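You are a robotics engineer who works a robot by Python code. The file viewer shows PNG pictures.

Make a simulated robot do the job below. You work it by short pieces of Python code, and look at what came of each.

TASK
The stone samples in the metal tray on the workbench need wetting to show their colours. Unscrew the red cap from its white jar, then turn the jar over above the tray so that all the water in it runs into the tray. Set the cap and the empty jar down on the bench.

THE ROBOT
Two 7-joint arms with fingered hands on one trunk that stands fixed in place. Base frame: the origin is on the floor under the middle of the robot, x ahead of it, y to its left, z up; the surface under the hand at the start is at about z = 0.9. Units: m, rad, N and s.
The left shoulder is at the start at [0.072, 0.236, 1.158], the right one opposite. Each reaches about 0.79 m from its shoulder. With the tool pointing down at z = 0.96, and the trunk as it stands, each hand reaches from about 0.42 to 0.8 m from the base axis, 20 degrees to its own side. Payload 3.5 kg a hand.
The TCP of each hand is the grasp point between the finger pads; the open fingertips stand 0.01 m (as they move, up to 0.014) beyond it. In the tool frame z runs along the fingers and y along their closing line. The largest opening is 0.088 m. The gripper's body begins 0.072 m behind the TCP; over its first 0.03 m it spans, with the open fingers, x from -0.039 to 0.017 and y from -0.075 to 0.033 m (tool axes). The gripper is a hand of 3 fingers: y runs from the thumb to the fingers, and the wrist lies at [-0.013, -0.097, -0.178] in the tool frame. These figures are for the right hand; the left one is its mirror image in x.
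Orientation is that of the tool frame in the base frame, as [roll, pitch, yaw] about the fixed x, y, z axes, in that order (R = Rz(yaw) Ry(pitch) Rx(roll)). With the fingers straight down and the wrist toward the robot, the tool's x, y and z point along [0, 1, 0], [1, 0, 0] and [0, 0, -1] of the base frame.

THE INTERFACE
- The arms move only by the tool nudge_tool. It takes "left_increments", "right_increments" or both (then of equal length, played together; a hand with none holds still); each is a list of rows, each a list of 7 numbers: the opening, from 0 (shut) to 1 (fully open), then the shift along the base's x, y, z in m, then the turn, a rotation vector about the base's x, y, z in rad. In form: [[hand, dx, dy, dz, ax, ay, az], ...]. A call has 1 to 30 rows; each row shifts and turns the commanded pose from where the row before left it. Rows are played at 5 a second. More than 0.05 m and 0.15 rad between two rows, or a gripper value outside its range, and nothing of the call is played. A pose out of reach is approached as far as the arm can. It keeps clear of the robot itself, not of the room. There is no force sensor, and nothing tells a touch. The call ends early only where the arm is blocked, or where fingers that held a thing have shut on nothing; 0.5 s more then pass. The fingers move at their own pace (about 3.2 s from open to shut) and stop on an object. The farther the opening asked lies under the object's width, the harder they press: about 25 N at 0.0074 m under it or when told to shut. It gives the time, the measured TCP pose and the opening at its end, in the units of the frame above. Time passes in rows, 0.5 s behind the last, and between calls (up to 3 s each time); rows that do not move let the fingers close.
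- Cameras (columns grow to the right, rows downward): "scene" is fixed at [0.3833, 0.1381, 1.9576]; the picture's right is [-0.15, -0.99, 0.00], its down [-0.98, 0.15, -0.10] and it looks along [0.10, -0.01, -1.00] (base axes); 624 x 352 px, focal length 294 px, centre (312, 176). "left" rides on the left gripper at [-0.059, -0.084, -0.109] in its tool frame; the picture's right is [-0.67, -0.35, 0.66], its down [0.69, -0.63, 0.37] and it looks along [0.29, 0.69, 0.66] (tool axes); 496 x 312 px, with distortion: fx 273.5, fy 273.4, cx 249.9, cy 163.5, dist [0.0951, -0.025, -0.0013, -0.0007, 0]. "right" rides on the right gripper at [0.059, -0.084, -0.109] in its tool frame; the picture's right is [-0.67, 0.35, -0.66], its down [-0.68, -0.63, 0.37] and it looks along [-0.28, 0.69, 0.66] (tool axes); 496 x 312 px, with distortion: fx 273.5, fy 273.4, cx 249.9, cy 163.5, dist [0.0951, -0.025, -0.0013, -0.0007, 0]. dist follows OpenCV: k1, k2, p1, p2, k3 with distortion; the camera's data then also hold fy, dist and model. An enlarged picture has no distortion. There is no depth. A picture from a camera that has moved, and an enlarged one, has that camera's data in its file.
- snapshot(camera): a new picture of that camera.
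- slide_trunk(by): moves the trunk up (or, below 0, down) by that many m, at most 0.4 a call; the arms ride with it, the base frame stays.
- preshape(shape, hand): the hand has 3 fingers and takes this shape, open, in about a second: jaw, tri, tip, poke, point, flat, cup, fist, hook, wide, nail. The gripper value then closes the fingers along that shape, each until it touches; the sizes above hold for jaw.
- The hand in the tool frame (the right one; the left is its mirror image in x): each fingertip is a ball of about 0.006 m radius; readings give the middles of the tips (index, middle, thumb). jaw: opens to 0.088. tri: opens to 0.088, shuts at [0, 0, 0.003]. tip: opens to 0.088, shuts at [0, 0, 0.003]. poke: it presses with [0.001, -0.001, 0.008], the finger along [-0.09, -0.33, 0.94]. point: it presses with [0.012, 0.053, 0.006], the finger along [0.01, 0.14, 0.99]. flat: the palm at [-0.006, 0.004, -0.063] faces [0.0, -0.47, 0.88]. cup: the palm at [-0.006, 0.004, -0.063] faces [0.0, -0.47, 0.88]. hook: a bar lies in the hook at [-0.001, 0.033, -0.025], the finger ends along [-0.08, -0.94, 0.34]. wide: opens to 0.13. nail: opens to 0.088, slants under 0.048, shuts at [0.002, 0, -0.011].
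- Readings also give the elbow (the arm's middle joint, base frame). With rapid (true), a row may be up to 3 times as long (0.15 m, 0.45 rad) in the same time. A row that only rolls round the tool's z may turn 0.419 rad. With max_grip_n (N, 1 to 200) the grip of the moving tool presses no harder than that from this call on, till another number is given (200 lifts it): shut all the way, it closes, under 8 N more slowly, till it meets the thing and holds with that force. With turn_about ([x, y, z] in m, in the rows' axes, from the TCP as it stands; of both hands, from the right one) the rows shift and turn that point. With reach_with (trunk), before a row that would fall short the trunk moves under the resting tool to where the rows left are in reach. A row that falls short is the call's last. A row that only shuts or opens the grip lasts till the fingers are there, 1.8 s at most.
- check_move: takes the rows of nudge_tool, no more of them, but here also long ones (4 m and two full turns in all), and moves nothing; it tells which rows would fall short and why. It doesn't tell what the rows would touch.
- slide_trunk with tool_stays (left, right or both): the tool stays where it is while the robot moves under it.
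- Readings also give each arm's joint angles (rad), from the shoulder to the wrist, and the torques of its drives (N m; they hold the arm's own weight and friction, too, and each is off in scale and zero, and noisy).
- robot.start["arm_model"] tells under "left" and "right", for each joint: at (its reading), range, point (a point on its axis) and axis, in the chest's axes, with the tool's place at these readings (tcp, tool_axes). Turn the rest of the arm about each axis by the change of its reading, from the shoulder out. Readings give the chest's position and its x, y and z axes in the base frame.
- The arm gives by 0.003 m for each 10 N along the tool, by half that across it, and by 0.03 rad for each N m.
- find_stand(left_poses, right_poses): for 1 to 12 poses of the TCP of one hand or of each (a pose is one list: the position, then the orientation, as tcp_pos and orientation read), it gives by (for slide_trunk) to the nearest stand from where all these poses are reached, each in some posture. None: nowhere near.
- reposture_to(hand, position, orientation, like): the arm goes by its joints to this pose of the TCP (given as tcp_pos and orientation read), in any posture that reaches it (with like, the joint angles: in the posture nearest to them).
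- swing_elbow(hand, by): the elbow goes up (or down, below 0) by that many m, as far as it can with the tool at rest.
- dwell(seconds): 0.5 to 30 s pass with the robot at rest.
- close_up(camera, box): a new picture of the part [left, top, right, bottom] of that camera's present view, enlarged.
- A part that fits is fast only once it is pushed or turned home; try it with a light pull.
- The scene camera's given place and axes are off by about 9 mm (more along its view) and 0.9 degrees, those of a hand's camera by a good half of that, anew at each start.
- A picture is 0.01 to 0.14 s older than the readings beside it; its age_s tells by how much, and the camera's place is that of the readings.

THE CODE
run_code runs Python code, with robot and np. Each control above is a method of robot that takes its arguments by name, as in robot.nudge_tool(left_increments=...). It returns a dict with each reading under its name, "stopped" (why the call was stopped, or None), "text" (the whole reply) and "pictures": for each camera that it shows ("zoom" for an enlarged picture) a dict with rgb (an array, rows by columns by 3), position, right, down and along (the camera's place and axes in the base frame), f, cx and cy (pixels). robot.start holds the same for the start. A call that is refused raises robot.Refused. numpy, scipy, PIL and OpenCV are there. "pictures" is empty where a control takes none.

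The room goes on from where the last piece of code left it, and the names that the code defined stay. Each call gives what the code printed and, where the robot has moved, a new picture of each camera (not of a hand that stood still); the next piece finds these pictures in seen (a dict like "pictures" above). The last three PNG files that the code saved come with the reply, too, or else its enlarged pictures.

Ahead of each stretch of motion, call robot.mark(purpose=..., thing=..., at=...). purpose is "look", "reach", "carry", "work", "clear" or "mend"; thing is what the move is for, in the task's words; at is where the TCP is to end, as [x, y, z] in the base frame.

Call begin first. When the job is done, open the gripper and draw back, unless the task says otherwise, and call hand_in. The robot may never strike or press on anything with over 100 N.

Request:
begin()

```text
The code runs in /workdir/runs/start0.
clock: 0.0
left_tcp_pos: [0.4552, 0.3269, 1.1932]
left_orientation: [-3.14, 0.002, 1.57]
left_width: 0.0878
left_shape: jaw
left_fingertips: [[-0.0051, 0.0485, 0.0021], [0.009, 0.0499, 0.0032], [0.0, -0.05, 0.0018]]
left_joint angles: [1.361, 1.648, -0.555, 1.983, 2.185, -1.881, 1.346]
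left_joint torques: [9.45, 5.56, 3.88, -1.31, -0.17, 0.1, 0.0]
left_elbow: [0.1696, 0.5118, 1.2396]
right_tcp_pos: [0.4019, -0.0485, 1.2536]
right_orientation: [-3.139, 0.002, 1.572]
right_width: 0.0877
right_shape: jaw
right_fingertips: [[0.004, 0.0486, 0.0017], [-0.0087, 0.05, 0.0031], [0.0005, -0.0504, 0.0014]]
right_joint angles: [2.44, 1.018, -1.379, 1.916, 2.386, -1.915, 2.054]
right_joint torques: [10.18, 2.23, 4.21, -4.96, -0.56, -0.22, -0.03]
right_elbow: [0.2526, -0.3438, 1.3882]
trunk travel left (down, up): [-0.227, 0.227]
chest position: [0.0144, 0.001, 1.1505]
chest axes: [[0.9902, -0.0001, -0.1399], [0.0, 1.0, -0.001], [0.1399, 0.001, 0.9902]]
at 0 s; pictures: scene, right, left
```

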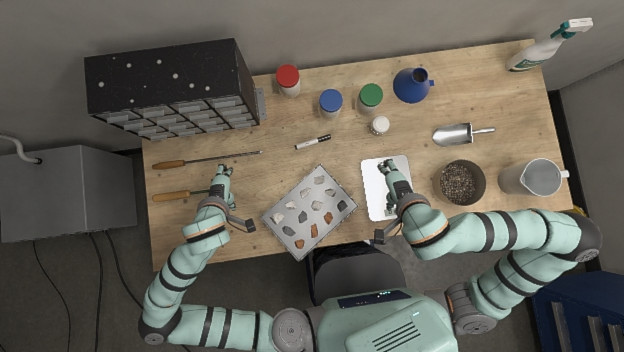

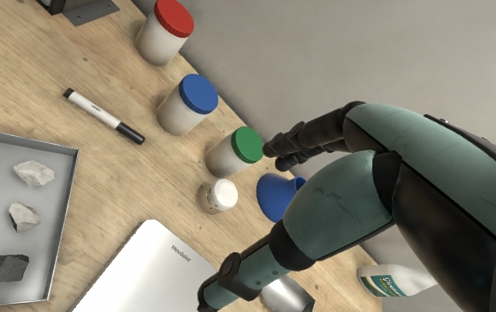

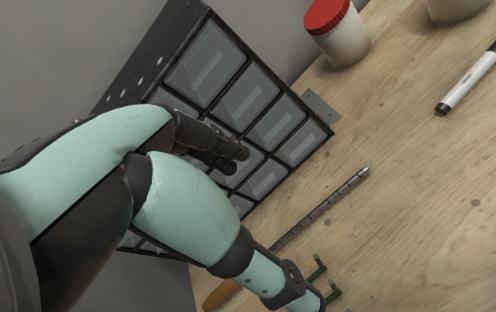

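```python
import numpy as np, json
from PIL import Image
s=robot.start
print(s.keys())
for k,v in s.items():
    if k not in('pictures','text'): print(k,v)
for c,p in s['pictures'].items():
    print(c,{k:v for k,v in p.items() if k!='rgb'})
r=robot.close_up(camera='scene',box=[230,40,450,164]); z1=r['pictures']['zoom']
print({k:v for k,v in z1.items() if k!='rgb'},z1['rgb'].shape)
r=robot.close_up(camera='scene',box=[220,145,440,269]); z2=r['pictures']['zoom']
r=robot.close_up(camera='scene',box=[236,50,340,109]); z3=r['pictures']['zoom']
```

```text
dict_keys(['stopped', 'text', 'clock', 'left_tcp_pos', 'left_orientation', 'left_width', 'left_shape', 'left_fingertips', 'left_joint angles', 'left_joint torques', 'left_elbow', 'right_tcp_pos', 'right_orientation', 'right_width', 'right_shape', 'right_fingertips', 'right_joint angles', 'right_joint torques', 'right_elbow', 'trunk travel left (down, up)', 'chest position', 'chest axes', 'pictures', 'arm_model'])
stopped None
clock 0.0
left_tcp_pos [0.4552, 0.3269, 1.1932]
left_orientation [-3.14, 0.002, 1.57]
left_width 0.0878
left_shape jaw
left_fingertips [[-0.0051, 0.0485, 0.0021], [0.009, 0.0499, 0.0032], [0.0, -0.05, 0.0018]]
left_joint angles [1.361, 1.648, -0.555, 1.983, 2.185, -1.881, 1.346]
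left_joint torques [9.45, 5.56, 3.88, -1.31, -0.17, 0.1, 0.0]
left_elbow [0.1696, 0.5118, 1.2396]
right_tcp_pos [0.4019, -0.0485, 1.2536]
right_orientation [-3.139, 0.002, 1.572]
right_width 0.0877
right_shape jaw
right_fingertips [[0.004, 0.0486, 0.0017], [-0.0087, 0.05, 0.0031], [0.0005, -0.0504, 0.0014]]
right_joint angles [2.44, 1.018, -1.379, 1.916, 2.386, -1.915, 2.054]
right_joint torques [10.18, 2.23, 4.21, -4.96, -0.56, -0.22, -0.03]
right_elbow [0.2526, -0.3438, 1.3882]
trunk travel left (down, up) [-0.227, 0.227]
chest position [0.0144, 0.001, 1.1505]
chest axes [[0.9902, -0.0001, -0.1399], [0.0, 1.0, -0.001], [0.1399, 0.001, 0.9902]]
arm_model {'left': {'at': [1.36205, 1.64794, -0.55449, 1.98322, 2.18498, -1.88216, 1.34617], 'range': [[-1.15192, 2.96706], [-0.40143, 2.56563], [-2.56563, 2.56563], [0.03491, 2.51327], [-2.86234, 2.86234], [-2.86234, 2.86234], [-3.00197, 3.00197]], 'point': [[0.0368, 0.1718, 0.0011], [0.0563, 0.2346, 0.0163], [0.0757, 0.3199, 0.0385], [0.1407, 0.5097, 0.1094], [0.2031, 0.469, 0.1698], [0.3068, 0.3373, 0.2682], [0.3458, 0.3374, 0.2294]], 'axis': [[0.0009, -0.955, -0.2965], [0.2049, -0.29, 0.9348], [-0.2154, -0.945, -0.246], [0.7038, 0.0244, -0.7099], [-0.5338, 0.6775, -0.506], [-0.9499, -0.1936, -0.2454], [-0.7086, -0.0011, 0.7056]], 'slides': [False, False, False, False, False, False, False], 'tcp': [0.4279, 0.3248, 0.1058], 'tool_axes': [[-0.0009, 1.0, 0.0006], [0.99, 0.0008, 0.1413], [0.1413, 0.0008, -0.99]]}, 'right': {'at': [2.44014, 1.0184, -1.37968, 1.91655, 2.38587, -1.91515, 2.05478], 'range': [[-1.15192, 2.96706], [-0.40143, 2.56563], [-2.56563, 2.56563], [0.03491, 2.51327], [-2.86234, 2.86234], [-2.86234, 2.86234], [-3.00197, 3.00197]], 'point': [[0.0369, -0.1742, 0.0007], [0.0497, -0.2312, 0.0343], [0.0934, -0.2727, 0.1015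], [0.2032, -0.3439, 0.2693], [0.2273, -0.257, 0.3021], [0.2449, -0.0644, 0.321], [0.2839, -0.0643, 0.2822]], 'axis': [[-0.0006, -0.9556, 0.2946], [0.7656, -0.19, -0.6147], [0.484, -0.4594, 0.7448], [-0.8322, 0.0216, 0.5541], [0.0907, 0.9911, 0.0975], [0.8947, 0.4041, 0.1904], [0.7085, 0.0016, -0.7057]], 'slides': [False, False, False, False, False, False, False], 'tcp': [0.3659, -0.0514, 0.1586], 'tool_axes': [[-0.0014, 1.0, 0.0008], [0.99, 0.0013, 0.1412], [0.1412, 0.001, -0.99]]}}
scene {'position': array([0.3833, 0.1381, 1.9576]), 'right': array([-0.1468, -0.9892,  0.    ]), 'down': array([-0.9843,  0.1461, -0.0988]), 'along': array([ 0.0977, -0.0145, -0.9951]), 'f': 294.3, 'cx': 312.0, 'cy': 176.0, 'age_s': 0.092}
right {'position': array([0.3159, 0.0103, 1.3645]), 'right': array([ 0.3495, -0.6687,  0.6563]), 'down': array([-0.6285, -0.6868, -0.3652]), 'along': array([ 0.6949, -0.2848, -0.6603]), 'f': 273.5, 'cx': 249.9, 'cy': 163.5, 'fy': 273.4, 'dist': array([ 0.0951, -0.025 , -0.0013, -0.0007,  0.    ]), 'model': 'radial', 'age_s': 0.036}
left {'position': array([0.3722, 0.2675, 1.3022]), 'right': array([-0.3495, -0.6705, -0.6544]), 'down': array([-0.6303,  0.6851, -0.3653]), 'along': array([ 0.6932,  0.2848, -0.662 ]), 'f': 273.5, 'cx': 249.9, 'cy': 163.5, 'fy': 273.4, 'dist': array([ 0.0951, -0.025 , -0.0013, -0.0007,  0.    ]), 'model': 'radial', 'age_s': 0.041}
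{'position': array([0.3833, 0.1381, 1.9576]), 'right': array([-0.1468, -0.9892,  0.    ]), 'down': array([-0.9843,  0.1461, -0.0988]), 'along': array([ 0.0977, -0.0145, -0.9951]), 'f': 834.8, 'cx': 232.6, 'cy': 385.9, 'age_s': 0.092} (352, 624, 3)
at 0 s; pictures: 002_zoom.png, 003_zoom.png, 004_zoom.png
```

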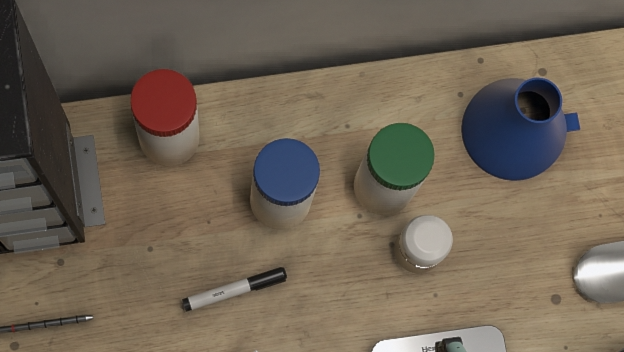

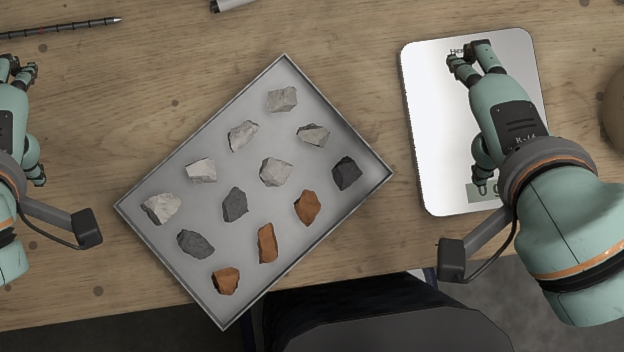

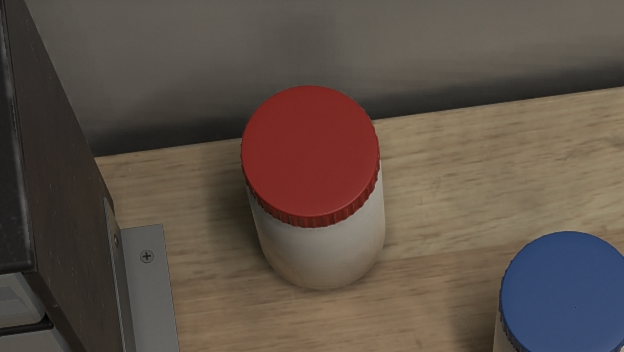

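```python
r=robot.close_up(camera='right',box=[110,0,230,76]); zr=r['pictures']['zoom']
print({k:v for k,v in zr.items() if k!='rgb'},zr['rgb'].shape)
r=robot.close_up(camera='left',box=[280,0,400,76]); zl=r['pictures']['zoom']
print({k:v for k,v in zl.items() if k!='rgb'},zl['rgb'].shape)
r=robot.close_up(camera='right',box=[0,110,300,312]); zr2=r['pictures']['zoom']
print({k:v for k,v in zr2.items() if k!='rgb'},zr2['rgb'].shape)
print({k:v for k,v in z3.items() if k!='rgb'},z3['rgb'].shape)
```

```text
{'position': array([0.3159, 0.0103, 1.3645]), 'right': array([ 0.3495, -0.6687,  0.6563]), 'down': array([-0.6285, -0.6868, -0.3652]), 'along': array([ 0.6949, -0.2848, -0.6603]), 'f': 1155.8, 'cx': 575.1, 'cy': 669.7, 'age_s': 0.036} (312, 496, 3)
{'position': array([0.3722, 0.2675, 1.3022]), 'right': array([-0.3495, -0.6705, -0.6544]), 'down': array([-0.6303,  0.6851, -0.3653]), 'along': array([ 0.6932,  0.2848, -0.662 ]), 'f': 1154.6, 'cx': -120.8, 'cy': 668.7, 'age_s': 0.041} (312, 496, 3)
{'position': array([0.3159, 0.0103, 1.3645]), 'right': array([ 0.3495, -0.6687,  0.6563]), 'down': array([-0.6285, -0.6868, -0.3652]), 'along': array([ 0.6949, -0.2848, -0.6603]), 'f': 430.3, 'cx': 394.2, 'cy': 83.4, 'age_s': 0.036} (312, 496, 3)
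{'position': array([0.3833, 0.1381, 1.9576]), 'right': array([-0.1468, -0.9892,  0.    ]), 'down': array([-0.9843,  0.1461, -0.0988]), 'along': array([ 0.0977, -0.0145, -0.9951]), 'f': 1755.9, 'cx': 455.2, 'cy': 751.7, 'age_s': 0.092} (352, 624, 3)
at 0 s; pictures: 005_zoom.png, 006_zoom.png, 007_zoom.png
```

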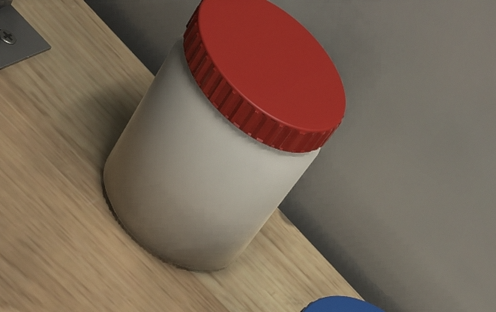

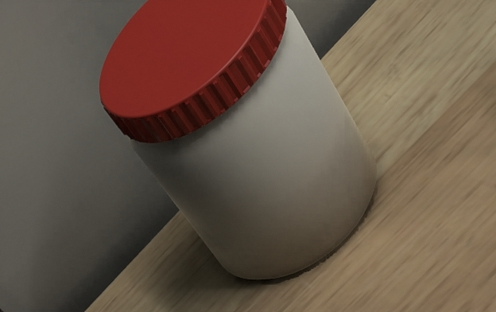

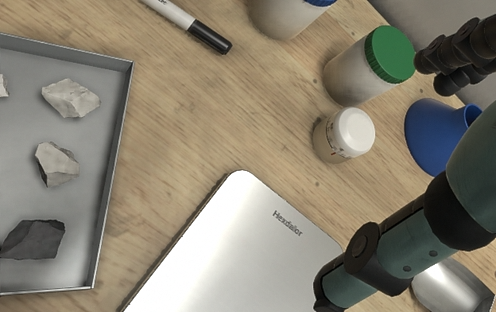

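```python
import cv2
from scipy.spatial.transform import Rotation as Rot
from scipy.optimize import least_squares
np.set_printoptions(precision=4,suppress=True,linewidth=160)
def ray(p,u,v):
    if 'dist' in p and p.get('dist') is not None:
        K=np.array([[p['f'],0,p['cx']],[0,p.get('fy',p['f']),p['cy']],[0,0,1]])
        x,y=cv2.undistortPoints(np.array([[[u,v]]],float),K,np.array(p['dist']))[0,0]
    else: x,y=(u-p['cx'])/p['f'],(v-p['cy'])/p['f']
    d=x*np.array(p['right'])+y*np.array(p['down'])+np.array(p['along'])
    return np.array(p['position']),d/np.linalg.norm(d)
def onz(p,u,v,z):
    o,d=ray(p,u,v); return o+d*(z-o[2])/d[2]
def proj(p,X):
    X=np.atleast_2d(X)-np.array(p['position'])
    c=np.stack([X@p['right'],X@p['down'],X@p['along']],1)
    x,y=c[:,0]/c[:,2],c[:,1]/c[:,2]
    if p.get('dist') is not None:
        k1,k2,p1,p2,k3=p['dist']; r2=x*x+y*y; g=1+k1*r2+k2*r2**2+k3*r2**3
        x,y=x*g+2*p1*x*y+p2*(r2+2*x*x),y*g+p1*(r2+2*y*y)+2*p2*x*y
    return np.stack([p['f']*x+p['cx'],p.get('fy',p['f'])*y+p['cy']],1)
def tri(obs):
    A=np.zeros((3,3));b=np.zeros(3);R=[]
    for p,u,v in obs:
        o,d=ray(p,u,v);M=np.eye(3)-np.outer(d,d);A+=M;b+=M@o;R.append((M,o))
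    X=np.linalg.solve(A,b);return X,[round(float(np.linalg.norm(M@(X-o))),4) for M,o in R]
P0=s['pictures']
print('cap centre',tri([(z3,310,151),(zr,272,57),(zl,187,40)]))
print('cap centre hands',tri([(zr,272,57),(zl,187,40)]))
print('marker end',tri([(z1,183,305),(P0['right'],67,93),(P0['left'],441,111)]))
print('marker cap',tri([(z1,286,273),(zr2,228,47)]))
print('tray far',tri([(z2,284,54),(P0['right'],0,0)]))
print('tray c1',tri([(z2,284,54),(zr2,133,61)]))
print('tray c2',tri([(z2,393,174),(zr2,94,289)]))
print('foot screw',tri([(z3,147,256),(zr,7,37)]))
print('drill tip',tri([(z1,93,317),(P0['left'],369,168)]))
print('blue cap',tri([(z1,286,170),(P0['right'],200,92)]))
print('green cap',tri([(z1,401,154),(P0['right'],250,143)]))
for n,uv in dict(c1=(284,54),c2=(393,174),c3=(223,330),c4=(114,207)).items(): print(n,onz(z2,*uv,0.925))
for n,uv in dict(wall1=(95,157),wall2=(623,87),foot=(163,225)).items(): print(n,onz(z3,*uv,0.9))
for n,uv in dict(edge1=(0,331),edge2=(420,268)).items(): print(n,onz(z2,*uv,0.9))
for n,uv in dict(cabfr=(260,124),cabfl=(148,141),scale1=(361,160),scale2=(408,155),scale3=(370,221)).items(): print(n,onz(P0['scene'],*uv,0.9))
r=robot.close_up(camera='scene',box=[70,30,330,177]); z4=r['pictures']['zoom']
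r=robot.close_up(camera='scene',box=[130,130,350,254]); z5=r['pictures']['zoom']
r=robot.close_up(camera='left',box=[160,0,496,312]); zl2=r['pictures']['zoom']
```

```text
cap centre (array([0.8197, 0.1488, 1.0117]), [0.0069, 0.0075, 0.0117])
cap centre hands (array([0.8084, 0.1455, 1.0179]), [0.0088, 0.0088])
marker end (array([0.5977, 0.1601, 0.9082]), [0.0101, 0.0079, 0.0075])
marker cap (array([0.6172, 0.0308, 0.9278]), [0.0052, 0.0052])
tray far (array([0.4697, 0.1161, 1.1829]), [0.0237, 0.0237])
tray c1 (array([0.5254, 0.0819, 0.9336]), [0.0077, 0.0077])
tray c2 (array([ 0.3595, -0.0254,  0.9656]), [0.0098, 0.0098])
foot screw (array([0.824 , 0.2622, 0.9027]), [0.0053, 0.0053])
drill tip (array([0.5965, 0.2782, 0.9093]), [0.0078, 0.0078])
blue cap (array([0.7167, 0.0216, 1.0178]), [0.0045, 0.0045])
green cap (array([ 0.7117, -0.1106,  1.0267]), [0.0036, 0.0036])
c1 [0.5228 0.0883 0.925 ]
c2 [ 0.3558 -0.0221  0.925 ]
c3 [0.2009 0.2115 0.925 ]
c4 [0.3663 0.3227 0.925 ]
wall1 [0.8905 0.2909 0.9   ]
wall2 [ 0.8872 -0.0434  0.9   ]
foot [0.8405 0.2545 0.9   ]
edge1 [0.2358 0.4864 0.9   ]
edge2 [ 0.2351 -0.0404  0.9   ]
cabfr [0.7052 0.2836 0.9   ]
cabfl [0.7023 0.6967 0.9   ]
scale1 [ 0.5188 -0.0619  0.9   ]
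scale2 [ 0.5118 -0.234   0.9   ]
scale3 [ 0.2977 -0.0578  0.9   ]
at 0 s; pictures: 008_zoom.png, 009_zoom.png, 010_zoom.png
```

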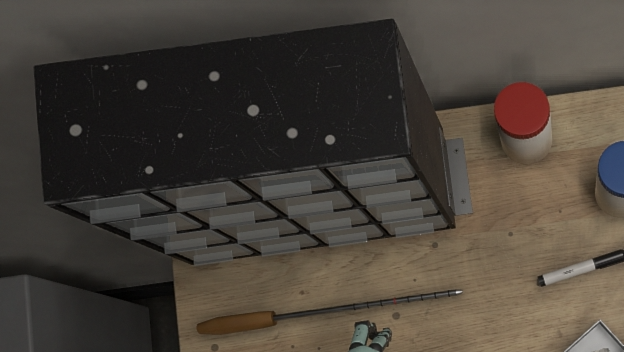

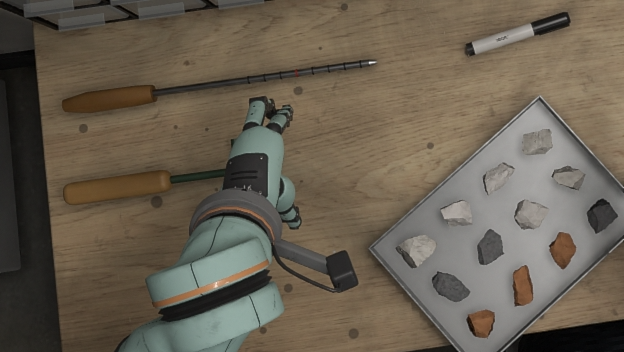

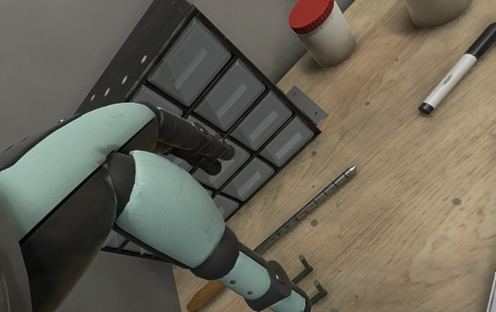

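```python
def Rm(o): return Rot.from_euler('xyz',o).as_matrix()
def tips(st,h): 
    return np.array(st[h+'_tcp_pos'])+np.array(st[h+'_fingertips'])@Rm(st[h+'_orientation']).T
def cu(cam,box): return robot.close_up(camera=cam,box=list(box))['pictures']['zoom']
def show(items,name,scale=1.5,cols=2):
    ims=[]
    for it in items:
        p,pts=it if isinstance(it,tuple) else (it,None)
        im=cv2.resize(np.ascontiguousarray(p['rgb']),None,fx=scale,fy=scale,interpolation=cv2.INTER_CUBIC)
        if pts is not None:
            for u,v in proj(p,pts):
                if abs(u)<5000 and abs(v)<5000: cv2.circle(im,(int(round((u+.5)*scale-.5)),int(round((v+.5)*scale-.5))),2 if len(pts)<20 else 1,(0,255,255),-1)
        ims.append(im)
    H=max(i.shape[0] for i in ims);W=max(i.shape[1] for i in ims)
    cols=min(cols,len(ims));rows=(len(ims)+cols-1)//cols
    out=np.zeros((H*rows,W*cols,3),np.uint8)
    for k,i in enumerate(ims): out[(k//cols)*H:(k//cols)*H+i.shape[0],(k%cols)*W:(k%cols)*W+i.shape[1]]=i
    Image.fromarray(out).save(name)
zsl=cu('scene',[175,150,279,209]); zsr=cu('scene',[340,152,444,211])
show([(zsl,tips(s,'left'))],'a.png',2); show([(zsr,tips(s,'right'))],'b.png',2)
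show([(P0['left'],tips(s,'left')),(P0['right'],tips(s,'right'))],'c.png',2,1)
print(proj(zsl,tips(s,'left')),proj(zsr,tips(s,'right')))
print(proj(P0['left'],tips(s,'left')),proj(P0['right'],tips(s,'right')))
```

```text
[[365.6357 118.8559]
 [334.1099 120.6862]
 [381.1172 343.4864]] [[255.9415  86.275 ]
 [285.3601  78.7567]
 [307.3953 327.9181]]
[[235.3391 155.7586]
 [222.2243 169.5068]
 [302.128  313.1404]] [[264.2983 154.8257]
 [275.5817 167.1412]
 [196.0564 305.8331]]
at 0 s; pictures: a.png, b.png, c.png
```

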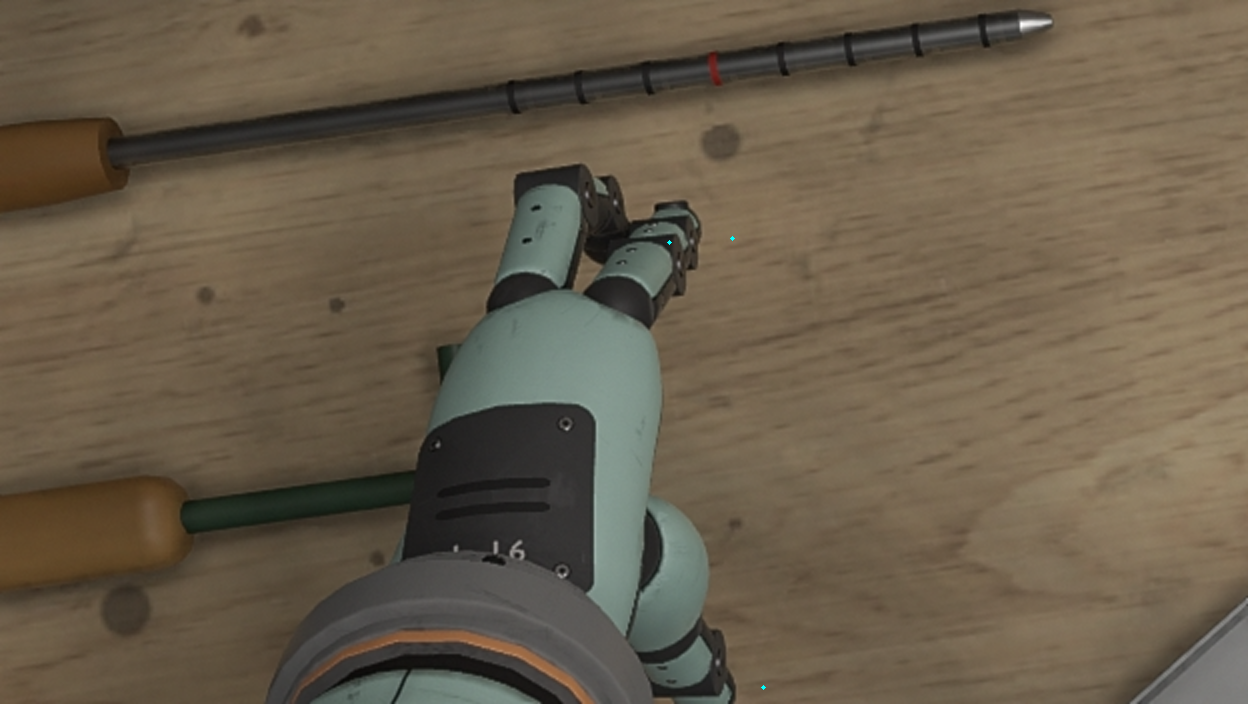

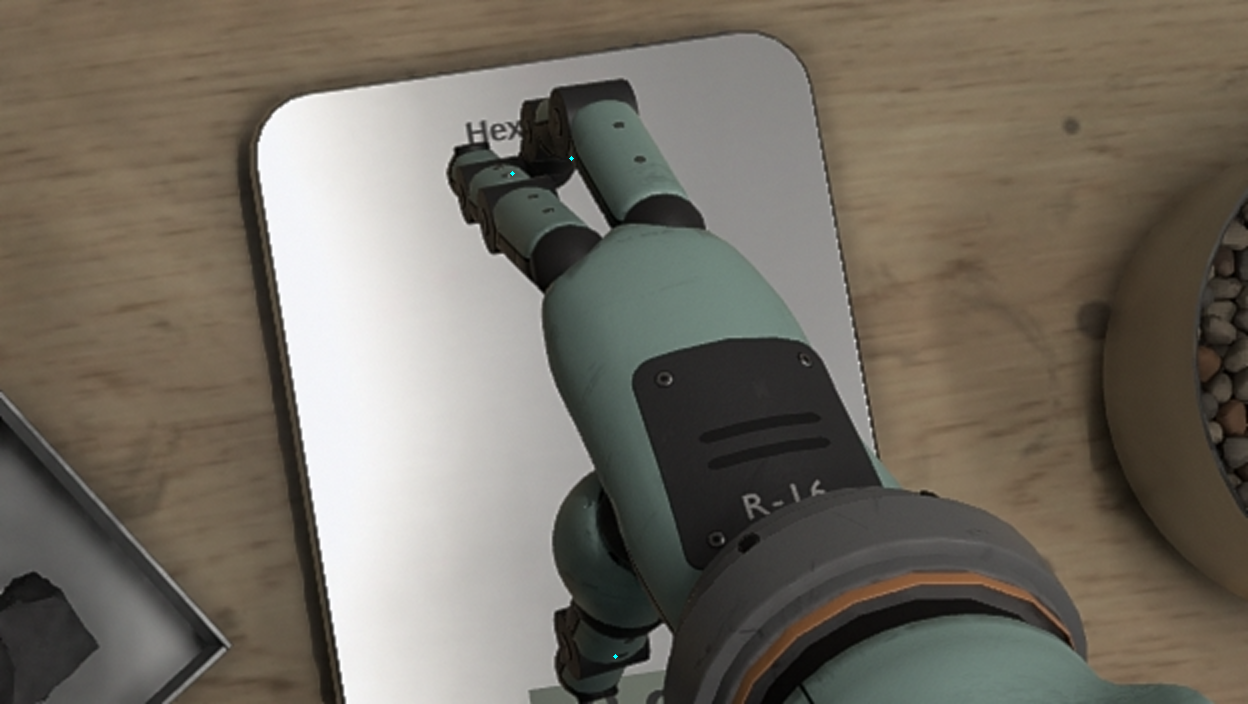

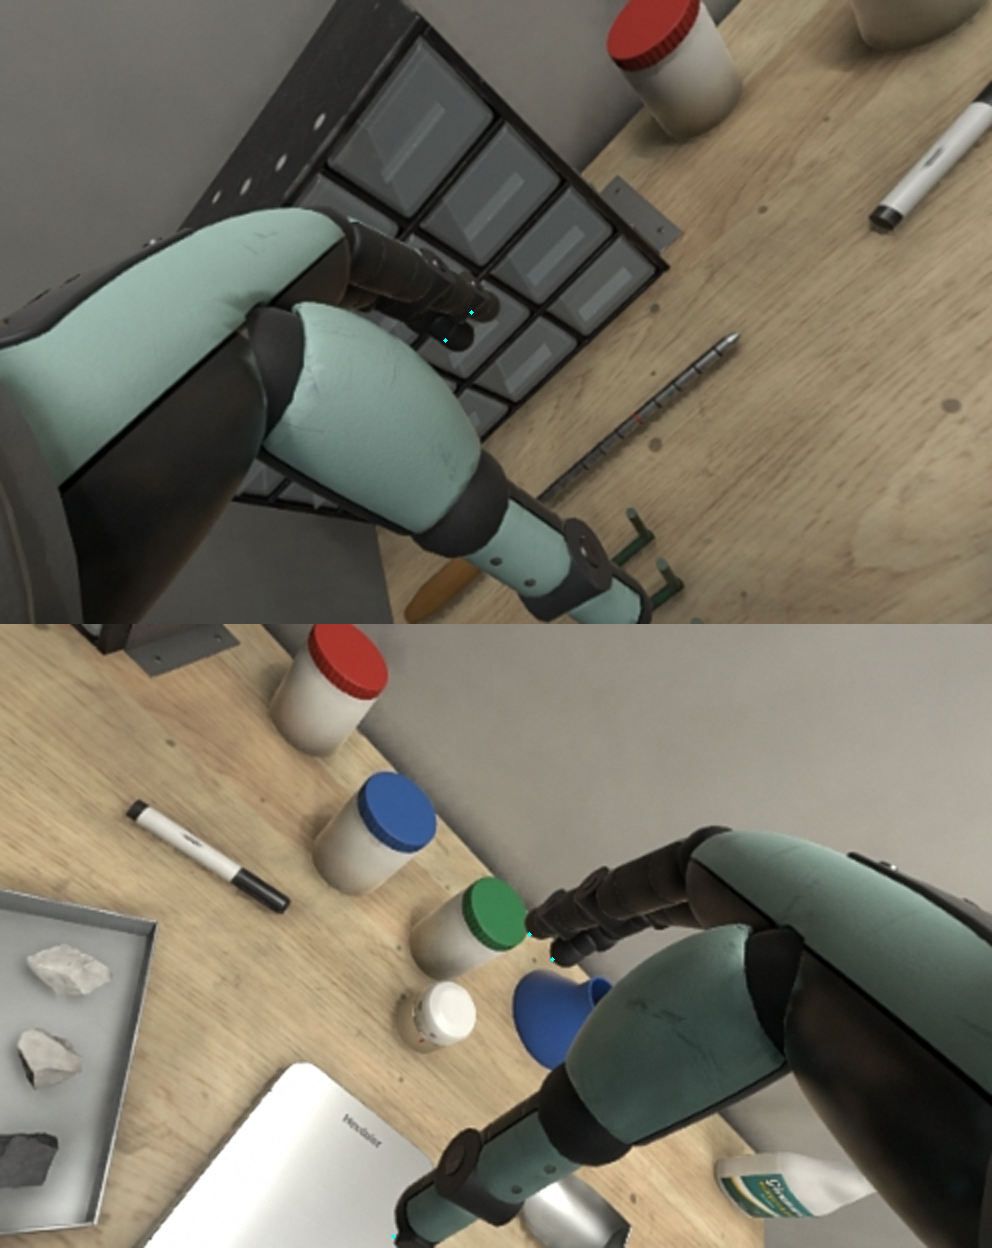

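```python
def tiles(cam,x0,y0,x1,y1,w,h):
    out=[]
    for y in np.linspace(y0,y1-h,int(np.ceil((y1-y0-h)/(h*.9)))+1):
        for x in np.linspace(x0,x1-w,int(np.ceil((x1-x0-w)/(w*.9)))+1):
            out.append(cu(cam,[int(x),int(y),int(x)+w,int(y)+h]))
    return out
TS=tiles('scene',140,50,560,270,125,70)
TL=tiles('left',200,0,496,312,165,104)
TR=tiles('right',0,0,400,312,165,104)
X0,X1,Y0,Y1,RES=0.2,0.92,-0.5,0.65,0.001
def ortho(T,z=0.9):
    xs=np.arange(X1,X0,-RES);ys=np.arange(Y1,Y0,-RES)
    G=np.stack([*np.meshgrid(xs,ys,indexing='ij'),np.full((len(xs),len(ys)),z)],-1)
    out=np.zeros(G.shape,np.uint8);best=np.zeros(G.shape[:2])
    for p in T:
        uv=proj(p,G.reshape(-1,3)).reshape(*G.shape[:2],2).astype(np.float32)
        front=((G-p['position'])@p['along'])>0.02
        h,w=p['rgb'].shape[:2]
        m=np.minimum(np.minimum(uv[...,0],w-1-uv[...,0]),np.minimum(uv[...,1],h-1-uv[...,1]))*front
        im=cv2.remap(np.ascontiguousarray(p['rgb']),uv[...,0],uv[...,1],cv2.INTER_LINEAR)
        k=m>best;out[k]=im[k];best[k]=m[k]
    return out
OS,OL,OR=ortho(TS),ortho(TL),ortho(TR)
for n,o in (('os',OS),('ol',OL),('or',OR)): Image.fromarray(o).save(n+'.png')
```

```text
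at 0 s; pictures: os.png, ol.png, or.png
```

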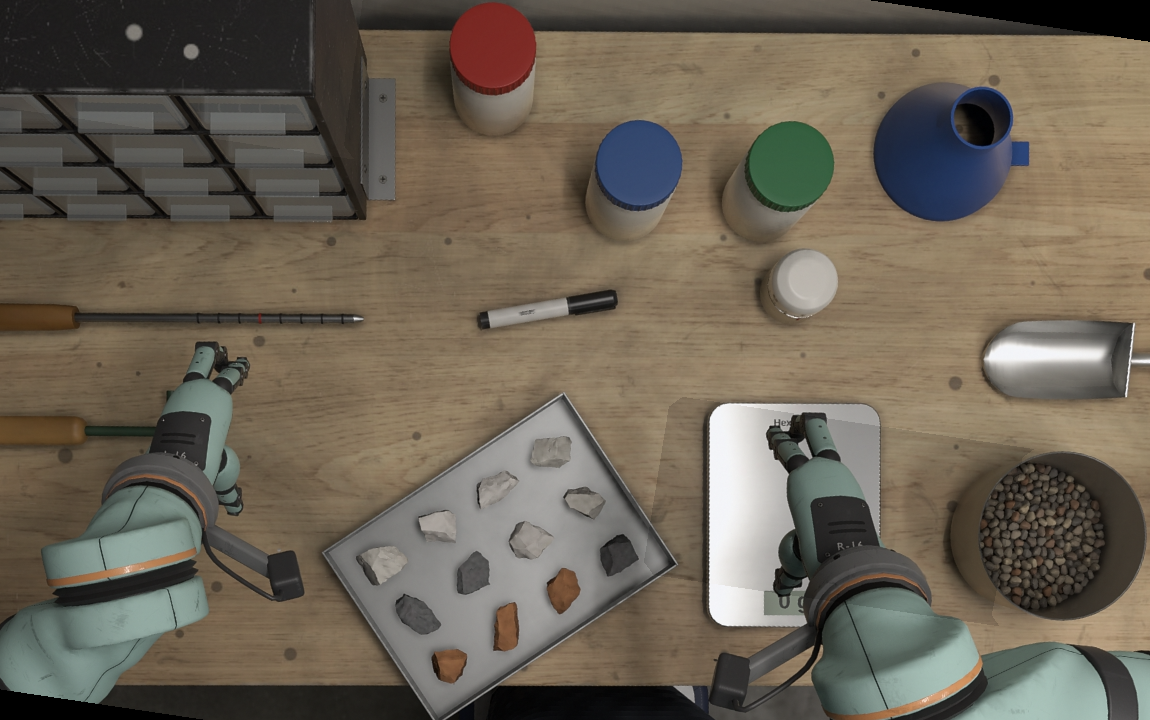

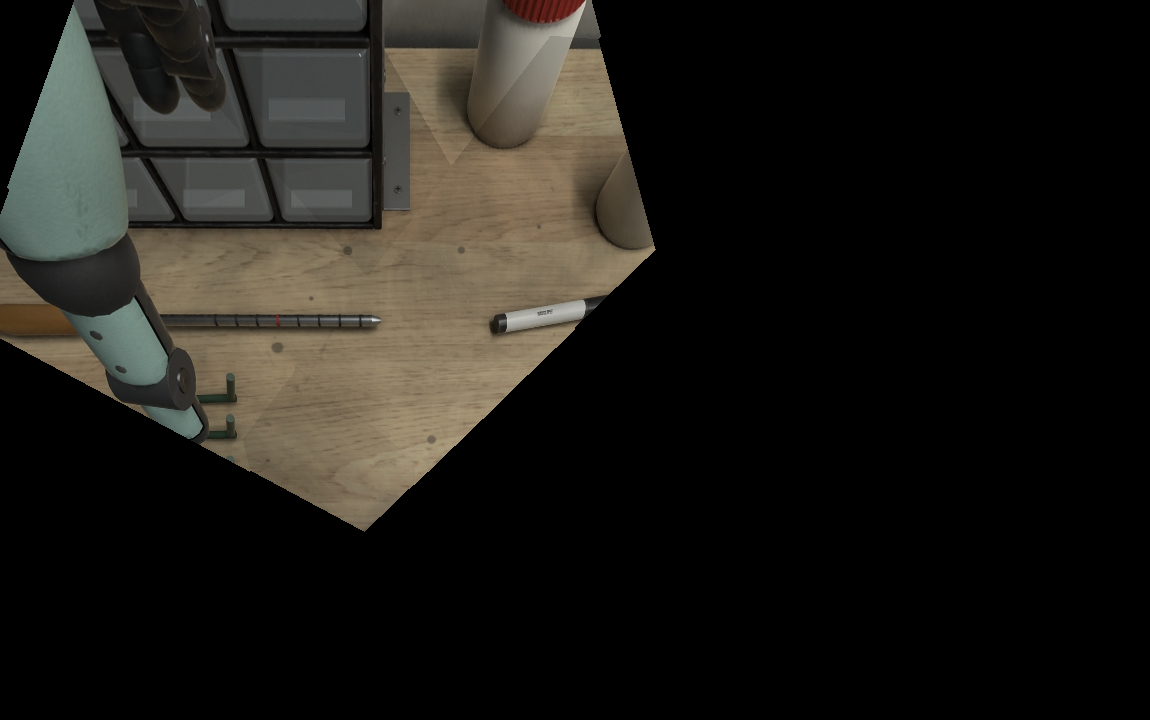

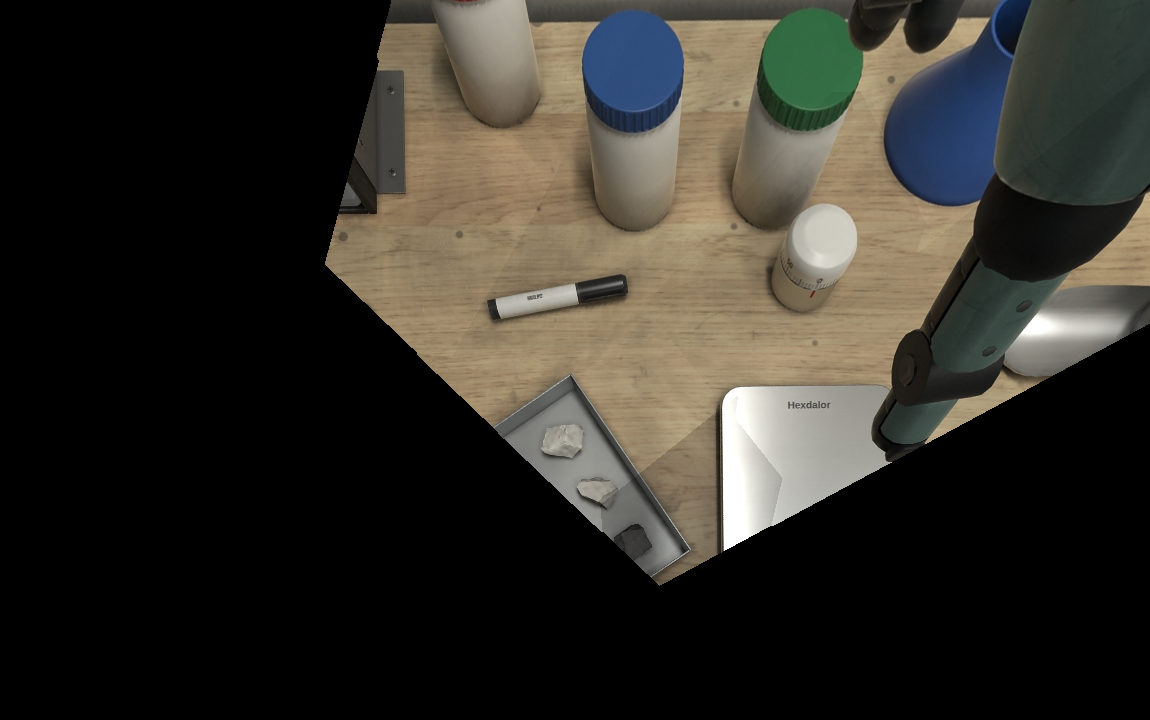

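```python
fl=cu('left',[190,130,273,182]); fr=cu('right',[240,130,323,182])
show([(fl,tips(s,'left')),(fr,tips(s,'right'))],'a.png',2,1)
zsl=cu('scene',[175,158,279,217]); zsr=cu('scene',[340,157,444,216])
def bright(p,g=0.55):
    q=dict(p);q['rgb']=(255*(p['rgb']/255.)**g).astype(np.uint8);return q
show([(bright(fl),tips(s,'left')),(bright(fr),tips(s,'right'))],'a.png',2,1)
show([(bright(zsl),tips(s,'left'))],'b.png',2); show([(bright(zsr),tips(s,'right'))],'c.png',2)
```

```text
at 0 s; pictures: a.png, b.png, c.png
```

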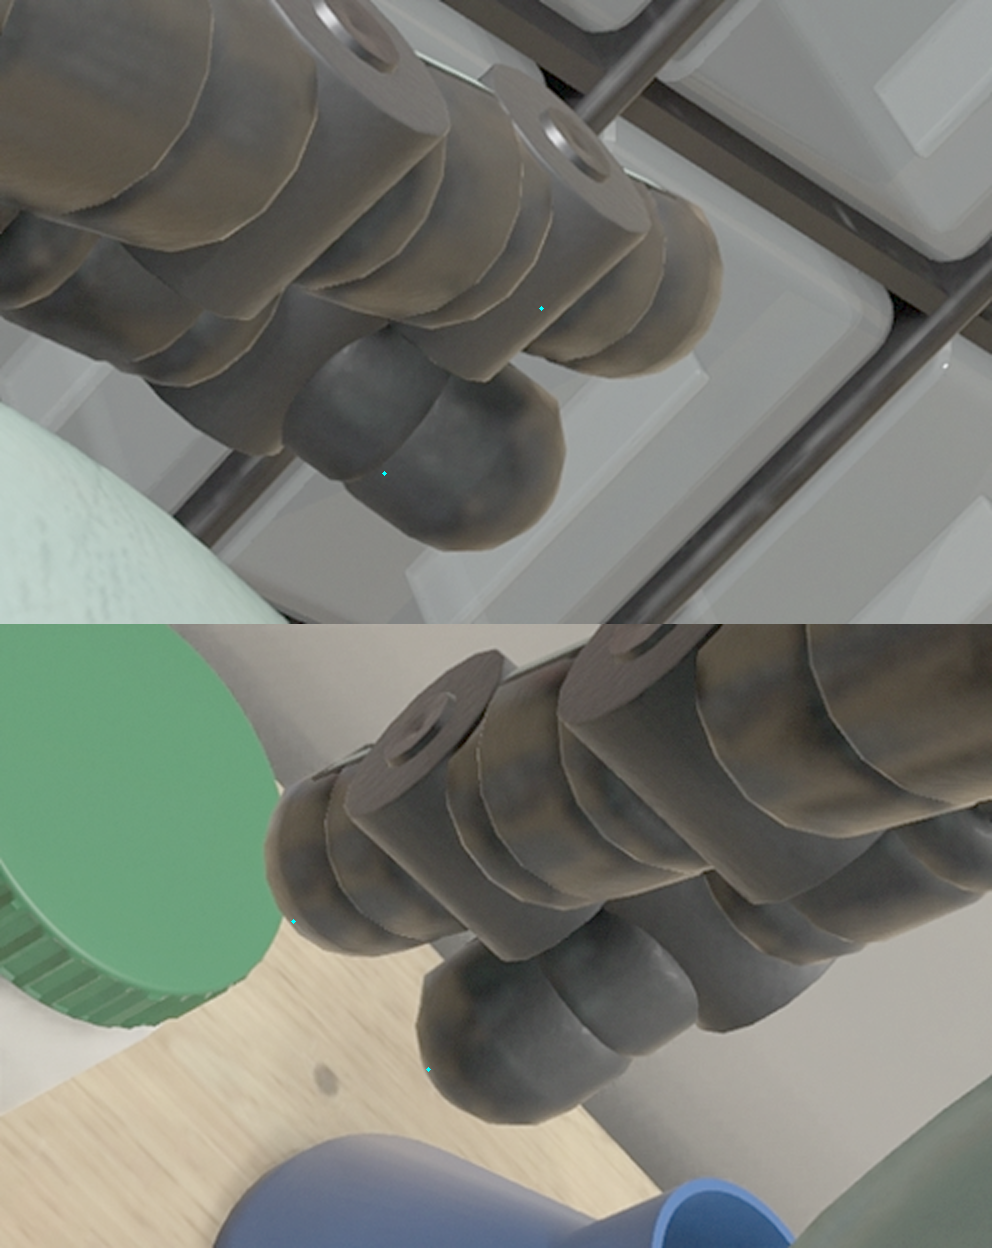

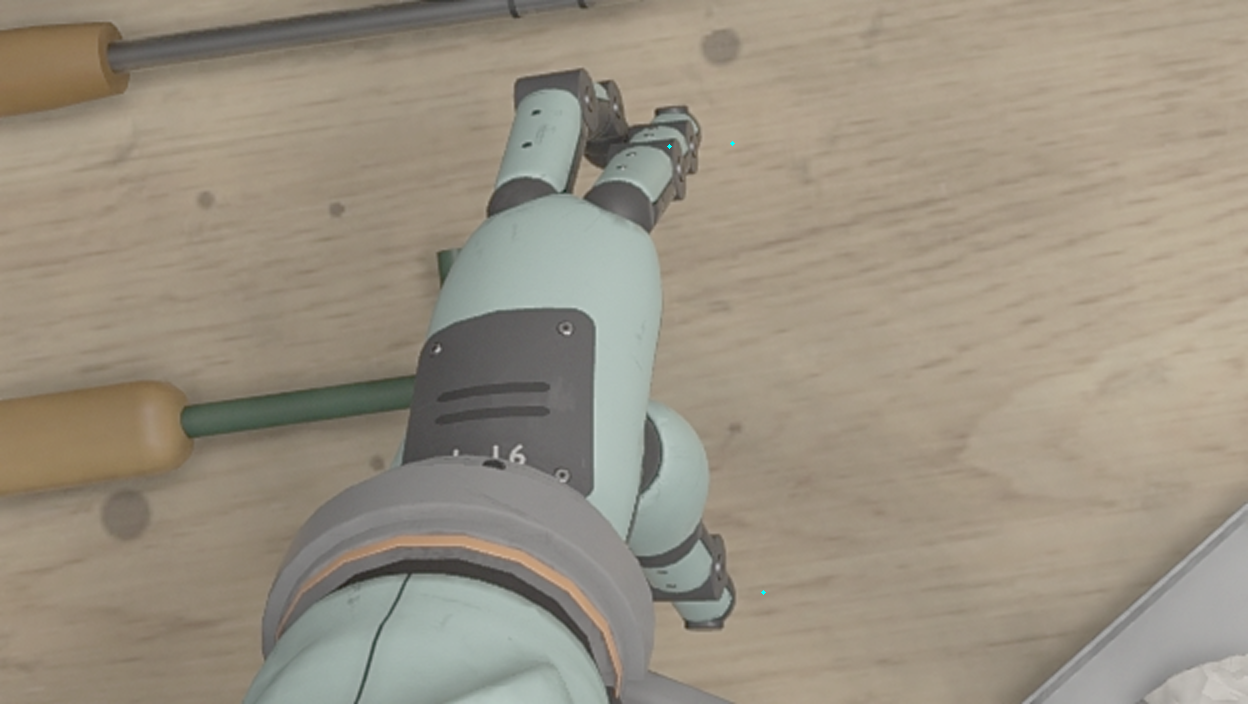

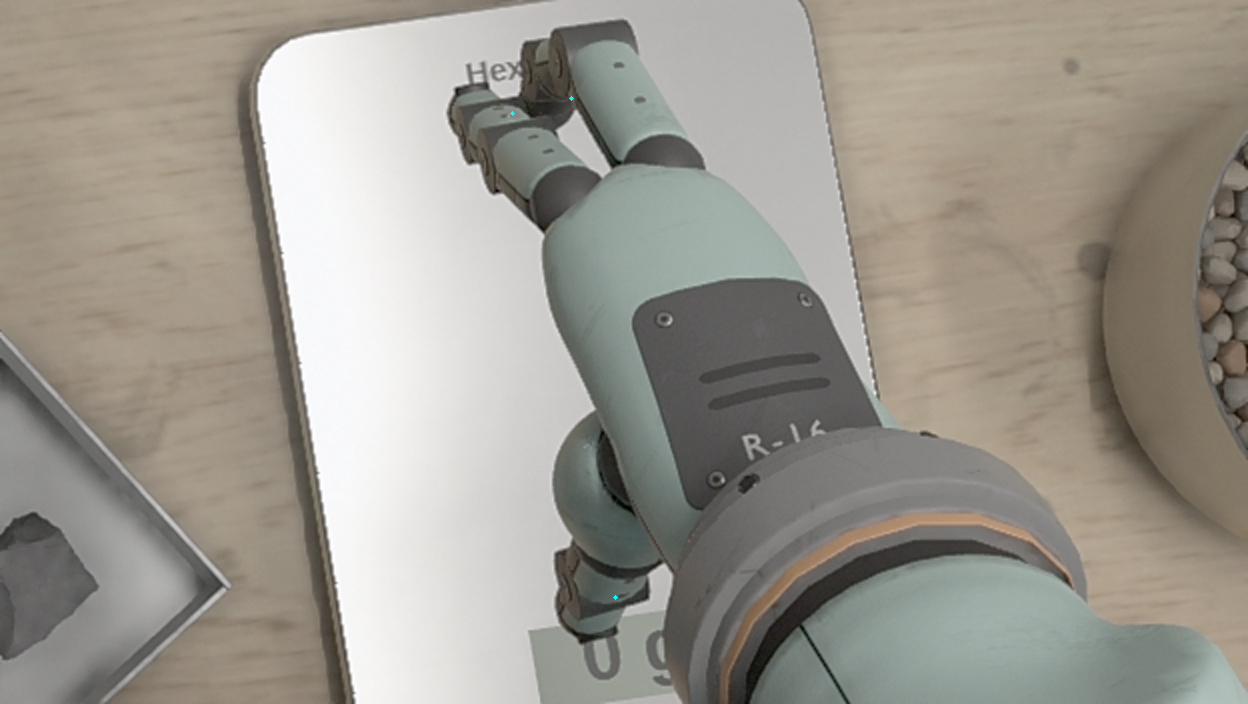

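```python
def hp(o):
    g=cv2.cvtColor(o,cv2.COLOR_RGB2GRAY).astype(np.float32); g=np.log(g+5)
    return cv2.GaussianBlur(g,(0,0),0.8)-cv2.GaussianBlur(g,(0,0),6)
HS,HL,HR=hp(OS),hp(OL),hp(OR)
def o2w(u,v,z=0.9): return np.array([X1-v*RES,Y1-u*RES,z])
def refine(A,B,a,b,h=11,sr=4):
    t=A[a[1]-h:a[1]+h+1,a[0]-h:a[0]+h+1]; w=B[b[1]-h-sr:b[1]+h+sr+1,b[0]-h-sr:b[0]+h+sr+1]
    c=cv2.matchTemplate(w,t,cv2.TM_CCOEFF_NORMED); j,i=np.unravel_index(c.argmax(),c.shape)
    def sp(a,b,c): return 0.5*(a-c)/(a-2*b+c)
    di=sp(*c[j,i-1:i+2]) if 0<i<2*sr else 0; dj=sp(*c[j-1:j+2,i]) if 0<j<2*sr else 0
    return (b[0]+i-sr+di,b[1]+j-sr+dj),c.max()
marks=[((331,241),(347,250),(343,237)),((448,241),(461,250),(459,235)),((259,341),(277,347),None),((416,436),(431,439),None),
((383,98),(398,111),(390,90)),((383,179),(397,189),(392,172)),((293,291),(311,298),None),((528,216),(539,226),(539,208)),
((722,238),None,(734,226)),((803,355),None,(815,343)),((727,113),None,(736,103))]
obs=[] # (point id, cam, nominal pic, uv)
flat=[];pts=[]
def pin(p): return {k:p[k] for k in('position','right','down','along')}|dict(f=1000.,cx=0.,cy=0.)
NP={c:pin(P0[c]) for c in P0}
for a,l,r_ in marks:
    k=len(pts);pts.append(o2w(*a));flat.append(0.003 if a[0]==383 else 0.)
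    obs.append((k,'scene',NP['scene'],proj(NP['scene'],o2w(*a))[0],0.6))
    for c,H,b in(('left',HL,l),('right',HR,r_)):
        if b:
            bb,sc=refine(HS,H,a,b,h=8);print(c,a,b,np.round(bb,1),round(sc,2))
            if sc>0.5: obs.append((k,c,NP[c],proj(NP[c],o2w(*bb))[0],1.0))
for a,b in(((564,394),(571,375)),((677,564),(690,550)),((639,162),(633,61)),((791,164),(812,59))):
    k=len(pts);pts.append(o2w(*a));flat.append(None)
    obs.append((k,'scene',NP['scene'],proj(NP['scene'],o2w(*a))[0],1.));obs.append((k,'right',NP['right'],proj(NP['right'],o2w(*b))[0],1.5))
known=[]
def addk(c,p,X,uv,sig): known.append((c,p,X,(np.array(uv)+.5)/2-.5,sig))
tl,tr=tips(s,'left'),tips(s,'right')
addk('left',fl,tl[0],(622,280),5);addk('left',fl,tl[1],(466,452),5)
addk('right',fr,tr[0],(365,234),5);addk('right',fr,tr[1],(517,402),5)
for X,uv in zip(tl,((672,133),(612,140),(705,597))): addk('scene',zsl,X,uv,3)
for X,uv in zip(tr,((478,115),(543,100),(590,605))): addk('scene',zsr,X,uv,3)
CI=dict(scene=0,left=1,right=2)
def corr(p,e):
    A=np.stack([p['right'],p['down'],p['along']],1); B=A@Rot.from_rotvec(e[3:]).as_matrix()
    q=dict(p);q.update(position=p['position']+A@e[:3],right=B[:,0],down=B[:,1],along=B[:,2]);return q
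SIG=np.array([[.005,.005,.009,.009,.009,.009],[.003,.003,.004,.006,.006,.006],[.003,.003,.004,.006,.006,.006]])
def res(x):
    E=x[:18].reshape(3,6);zb=x[18];Pn=x[19:].reshape(-1,3);r=[(E/SIG).ravel(),[(zb-.9)/.008]]
    for k,c,p,uv,sg in obs: r.append((proj(corr(p,E[CI[c]]),Pn[k])[0]-uv)/sg)
    for c,p,X,uv,sg in known: r.append((proj(corr(p,E[CI[c]]),X)[0]-uv)/sg)
    r.append([(Pn[k,2]-zb-f)/.0003 for k,f in enumerate(flat) if f is not None])
    return np.concatenate(r)
sol=least_squares(res,np.r_[np.zeros(18),.9,np.ravel(pts)],x_scale=0.01)
E=sol.x[:18].reshape(3,6);ZB=sol.x[18];cov=np.linalg.inv(sol.jac.T@sol.jac)
print(E,ZB,np.sqrt(np.diag(cov))[18:25],sol.cost,len(sol.fun));print(sol.x[19:].reshape(-1,3));print(np.round(sol.fun,1))
def C(p,c): return corr(p,E[CI[c]])
```

```text
left (331, 241) (347, 250) [347.3 250.1] 0.97
right (331, 241) (343, 237) [344.7 236.5] 0.5
left (448, 241) (461, 250) [461.2 249.9] 0.99
right (448, 241) (459, 235) [459.2 234.3] 0.99
left (259, 341) (277, 347) [277.3 347.3] 0.99
left (416, 436) (431, 439) [430.8 439.4] 0.95
left (383, 98) (398, 111) [397.7 110.3] 0.92
right (383, 98) (390, 90) [390.2  89.1] 0.83
left (383, 179) (397, 189) [397.9 188.6] 0.93
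right (383, 179) (392, 172) [391.3 170.9] 0.74
left (293, 291) (311, 298) [310.3 298.7] 0.93
left (528, 216) (539, 226) [538.7 225.6] 0.97
right (528, 216) (539, 208) [538.7 207.8] 0.94
right (722, 238) (734, 226) [732.7 226.6] 0.91
right (803, 355) (815, 343) [815.  342.9] 1.0
right (727, 113) (736, 103) [736.1 100.6] 0.94
[[ 0.0036  0.0025  0.0119  0.0034  0.007  -0.0055]
 [-0.0035  0.0018 -0.0022  0.0022 -0.0048 -0.0044]
 [-0.0036  0.0009 -0.0029 -0.011  -0.0068  0.0042]] 0.8979511084678536 [0.0029 0.0023 0.0012 0.003  0.0023 0.001  0.0029] 16.167424478291494 120
[[ 0.676   0.3063  0.8978]
 [ 0.6765  0.1911  0.898 ]
 [ 0.5764  0.3775  0.898 ]
 [ 0.4833  0.2215  0.898 ]
 [ 0.8164  0.2562  0.901 ]
 [ 0.7364  0.256   0.901 ]
 [ 0.6261  0.3442  0.898 ]
 [ 0.7019  0.112   0.8979]
 [ 0.6814 -0.0808  0.8979]
 [ 0.5657 -0.1619  0.898 ]
 [ 0.8055 -0.085   0.8979]
 [ 0.5216  0.0769  0.9281]
 [ 0.3583 -0.0338  0.9219]
 [ 0.7161  0.0161  1.0105]
 [ 0.7149 -0.1181  1.0116]]
[ 0.7  0.5  1.3  0.4  0.8 -0.6 -1.2  0.6 -0.6  0.4 -0.8 -0.7 -1.2  0.3 -0.7 -1.8 -1.1  0.7 -0.3  0.9 -0.4  0.9 -0.6 -0.6 -1.5  0.   0.1 -0.2  0.3  0.2  0.2
 -0.1 -0.3  0.2  0.1  0.5 -0.3 -0.1  0.3 -0.6  0.3 -0.5 -0.2  0.1  0.8 -0.8  0.3 -0.6  0.2  0.3  1.2 -0.1 -0.2  0.1  0.1 -0.   0.1  0.  -0.2 -0.1 -0.1  0.
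  0.   0.  -0.   0.2  0.  -0.1 -0.1 -0.2  0.3  0.5 -0.1  0.2 -0.2 -0.2 -0.   0.2 -0.2 -0.1 -0.   0.2 -0.1 -0.2 -0.1 -0.2  0.   0.2  0.1 -0.   0.5 -0.2 -0.4
  0.9  1.1 -1.1 -1.1  0.5  0.6 -0.2  0.  -0.3 -0.5  0.9  0.1 -0.   0.2 -0.8  0.3 -0.5  0.1  0.   0.1  0.1  0.3  0.  -0.1 -0.   0.  -0.1]
at 0 s; pictures: none, as the robot has not moved
```

```python
def circ(c,r,z,n=72):
    a=np.linspace(0,2*np.pi,n,endpoint=False);return np.stack([c[0]+r*np.cos(a),c[1]+r*np.sin(a),np.full(n,z)],1)
cz3,czr,czl=C(z3,'scene'),C(zr,'right'),C(zl,'left')
top=[(cz3,[(310,85),(242,150),(379,150),(312,215),(262,104),(359,104),(262,196),(358,197)]),(czr,[(345,100),(310,131),(250,101),(210,55),(199,15),(310,35),(335,70)]),(czl,[(100,88),(130,117),(180,104),(230,68),(265,25),(125,30)])]
capb=[(cz3,[(312,228),(275,217),(355,211)]),(czr,[(295,153),(250,134),(210,98),(186,55)]),(czl,[(150,143),(200,130),(250,88),(280,45)])]
bot=[(cz3,[(322,290),(280,276),(365,272)]),(czr,[(200,271),(150,255),(115,215),(104,180)]),(czl,[(255,280),(300,270),(345,241),(374,198)])]
def rr(x):
    r=[]
    for S,R,z in((top,x[2],x[3]),(capb,x[4],x[5]),(bot,x[6],ZB+.002)):
        for p,U in S:
            for u in U: r.append(np.linalg.norm(onz(p,*u,z)[:2]-x[:2])-R)
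    r.append(x[4]-x[2]-.001)
    return np.array(r)
so=least_squares(rr,[.81,.145,.038,1.01,.038,.99,.038]);print(so.x,np.round(so.fun*1000,1))
x=so.x;J=np.vstack([circ(x,x[2],x[3]),circ(x,x[4],x[5]),circ(x,x[6],ZB+.002)])
show([(cz3,J),(czr,J),(czl,J)],'a.png',1.3)
cz2=C(z2,'scene');cz4=C(z4,'scene');czl2=C(zl2,'left')
TRAY=np.array([onz(cz2,*uv,0.925) for uv in((284,54),(393,174),(223,330),(114,207))]);print(TRAY,TRAY.mean(0))
print('cab top fr',tri([(cz4,408,151),(czl2,196,8)]),'cab bottom',tri([(cz4,455,228),(czl2,321,131)]))
print(onz(cz4,394,19,1.16),onz(cz3,95,157,ZB),onz(cz3,623,87,ZB),onz(cz2,0,331,ZB))
```

```text
[0.8193 0.1465 0.0378 1.0096 0.0386 0.9958 0.0394] [ 0.  -0.4  0.7 -0.5 -0.1  0.5 -0.7  0.3  0.2 -1.1 -2.4 -1.4 -0.3  0.9  0.1  0.3 -0.2  0.4  1.7  3.1 -1.1  0.5 -0.2 -0.4 -0.2 -1.5 -1.6 -0.7  0.6  2.   0.6
  0.6 -0.4  0.5 -1.5 -1.   1.9 -0.1 -0.6  0.1  0.1  1.   0.1 -0.2]
[[ 0.522   0.078   0.925 ]
 [ 0.3574 -0.0321  0.925 ]
 [ 0.2034  0.1982  0.925 ]
 [ 0.3661  0.3087  0.925 ]] [0.3622 0.1382 0.925 ]
cab top fr (array([0.7011, 0.2732, 1.1948]), [0.0014, 0.0014]) cab bottom (array([0.6958, 0.2727, 0.9037]), [0.0001, 0.0001])
[0.8778 0.2785 1.16  ] [0.8856 0.2802 0.898 ] [ 0.8851 -0.0514  0.898 ] [0.2366 0.4697 0.898 ]
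at 0 s; pictures: a.png
```

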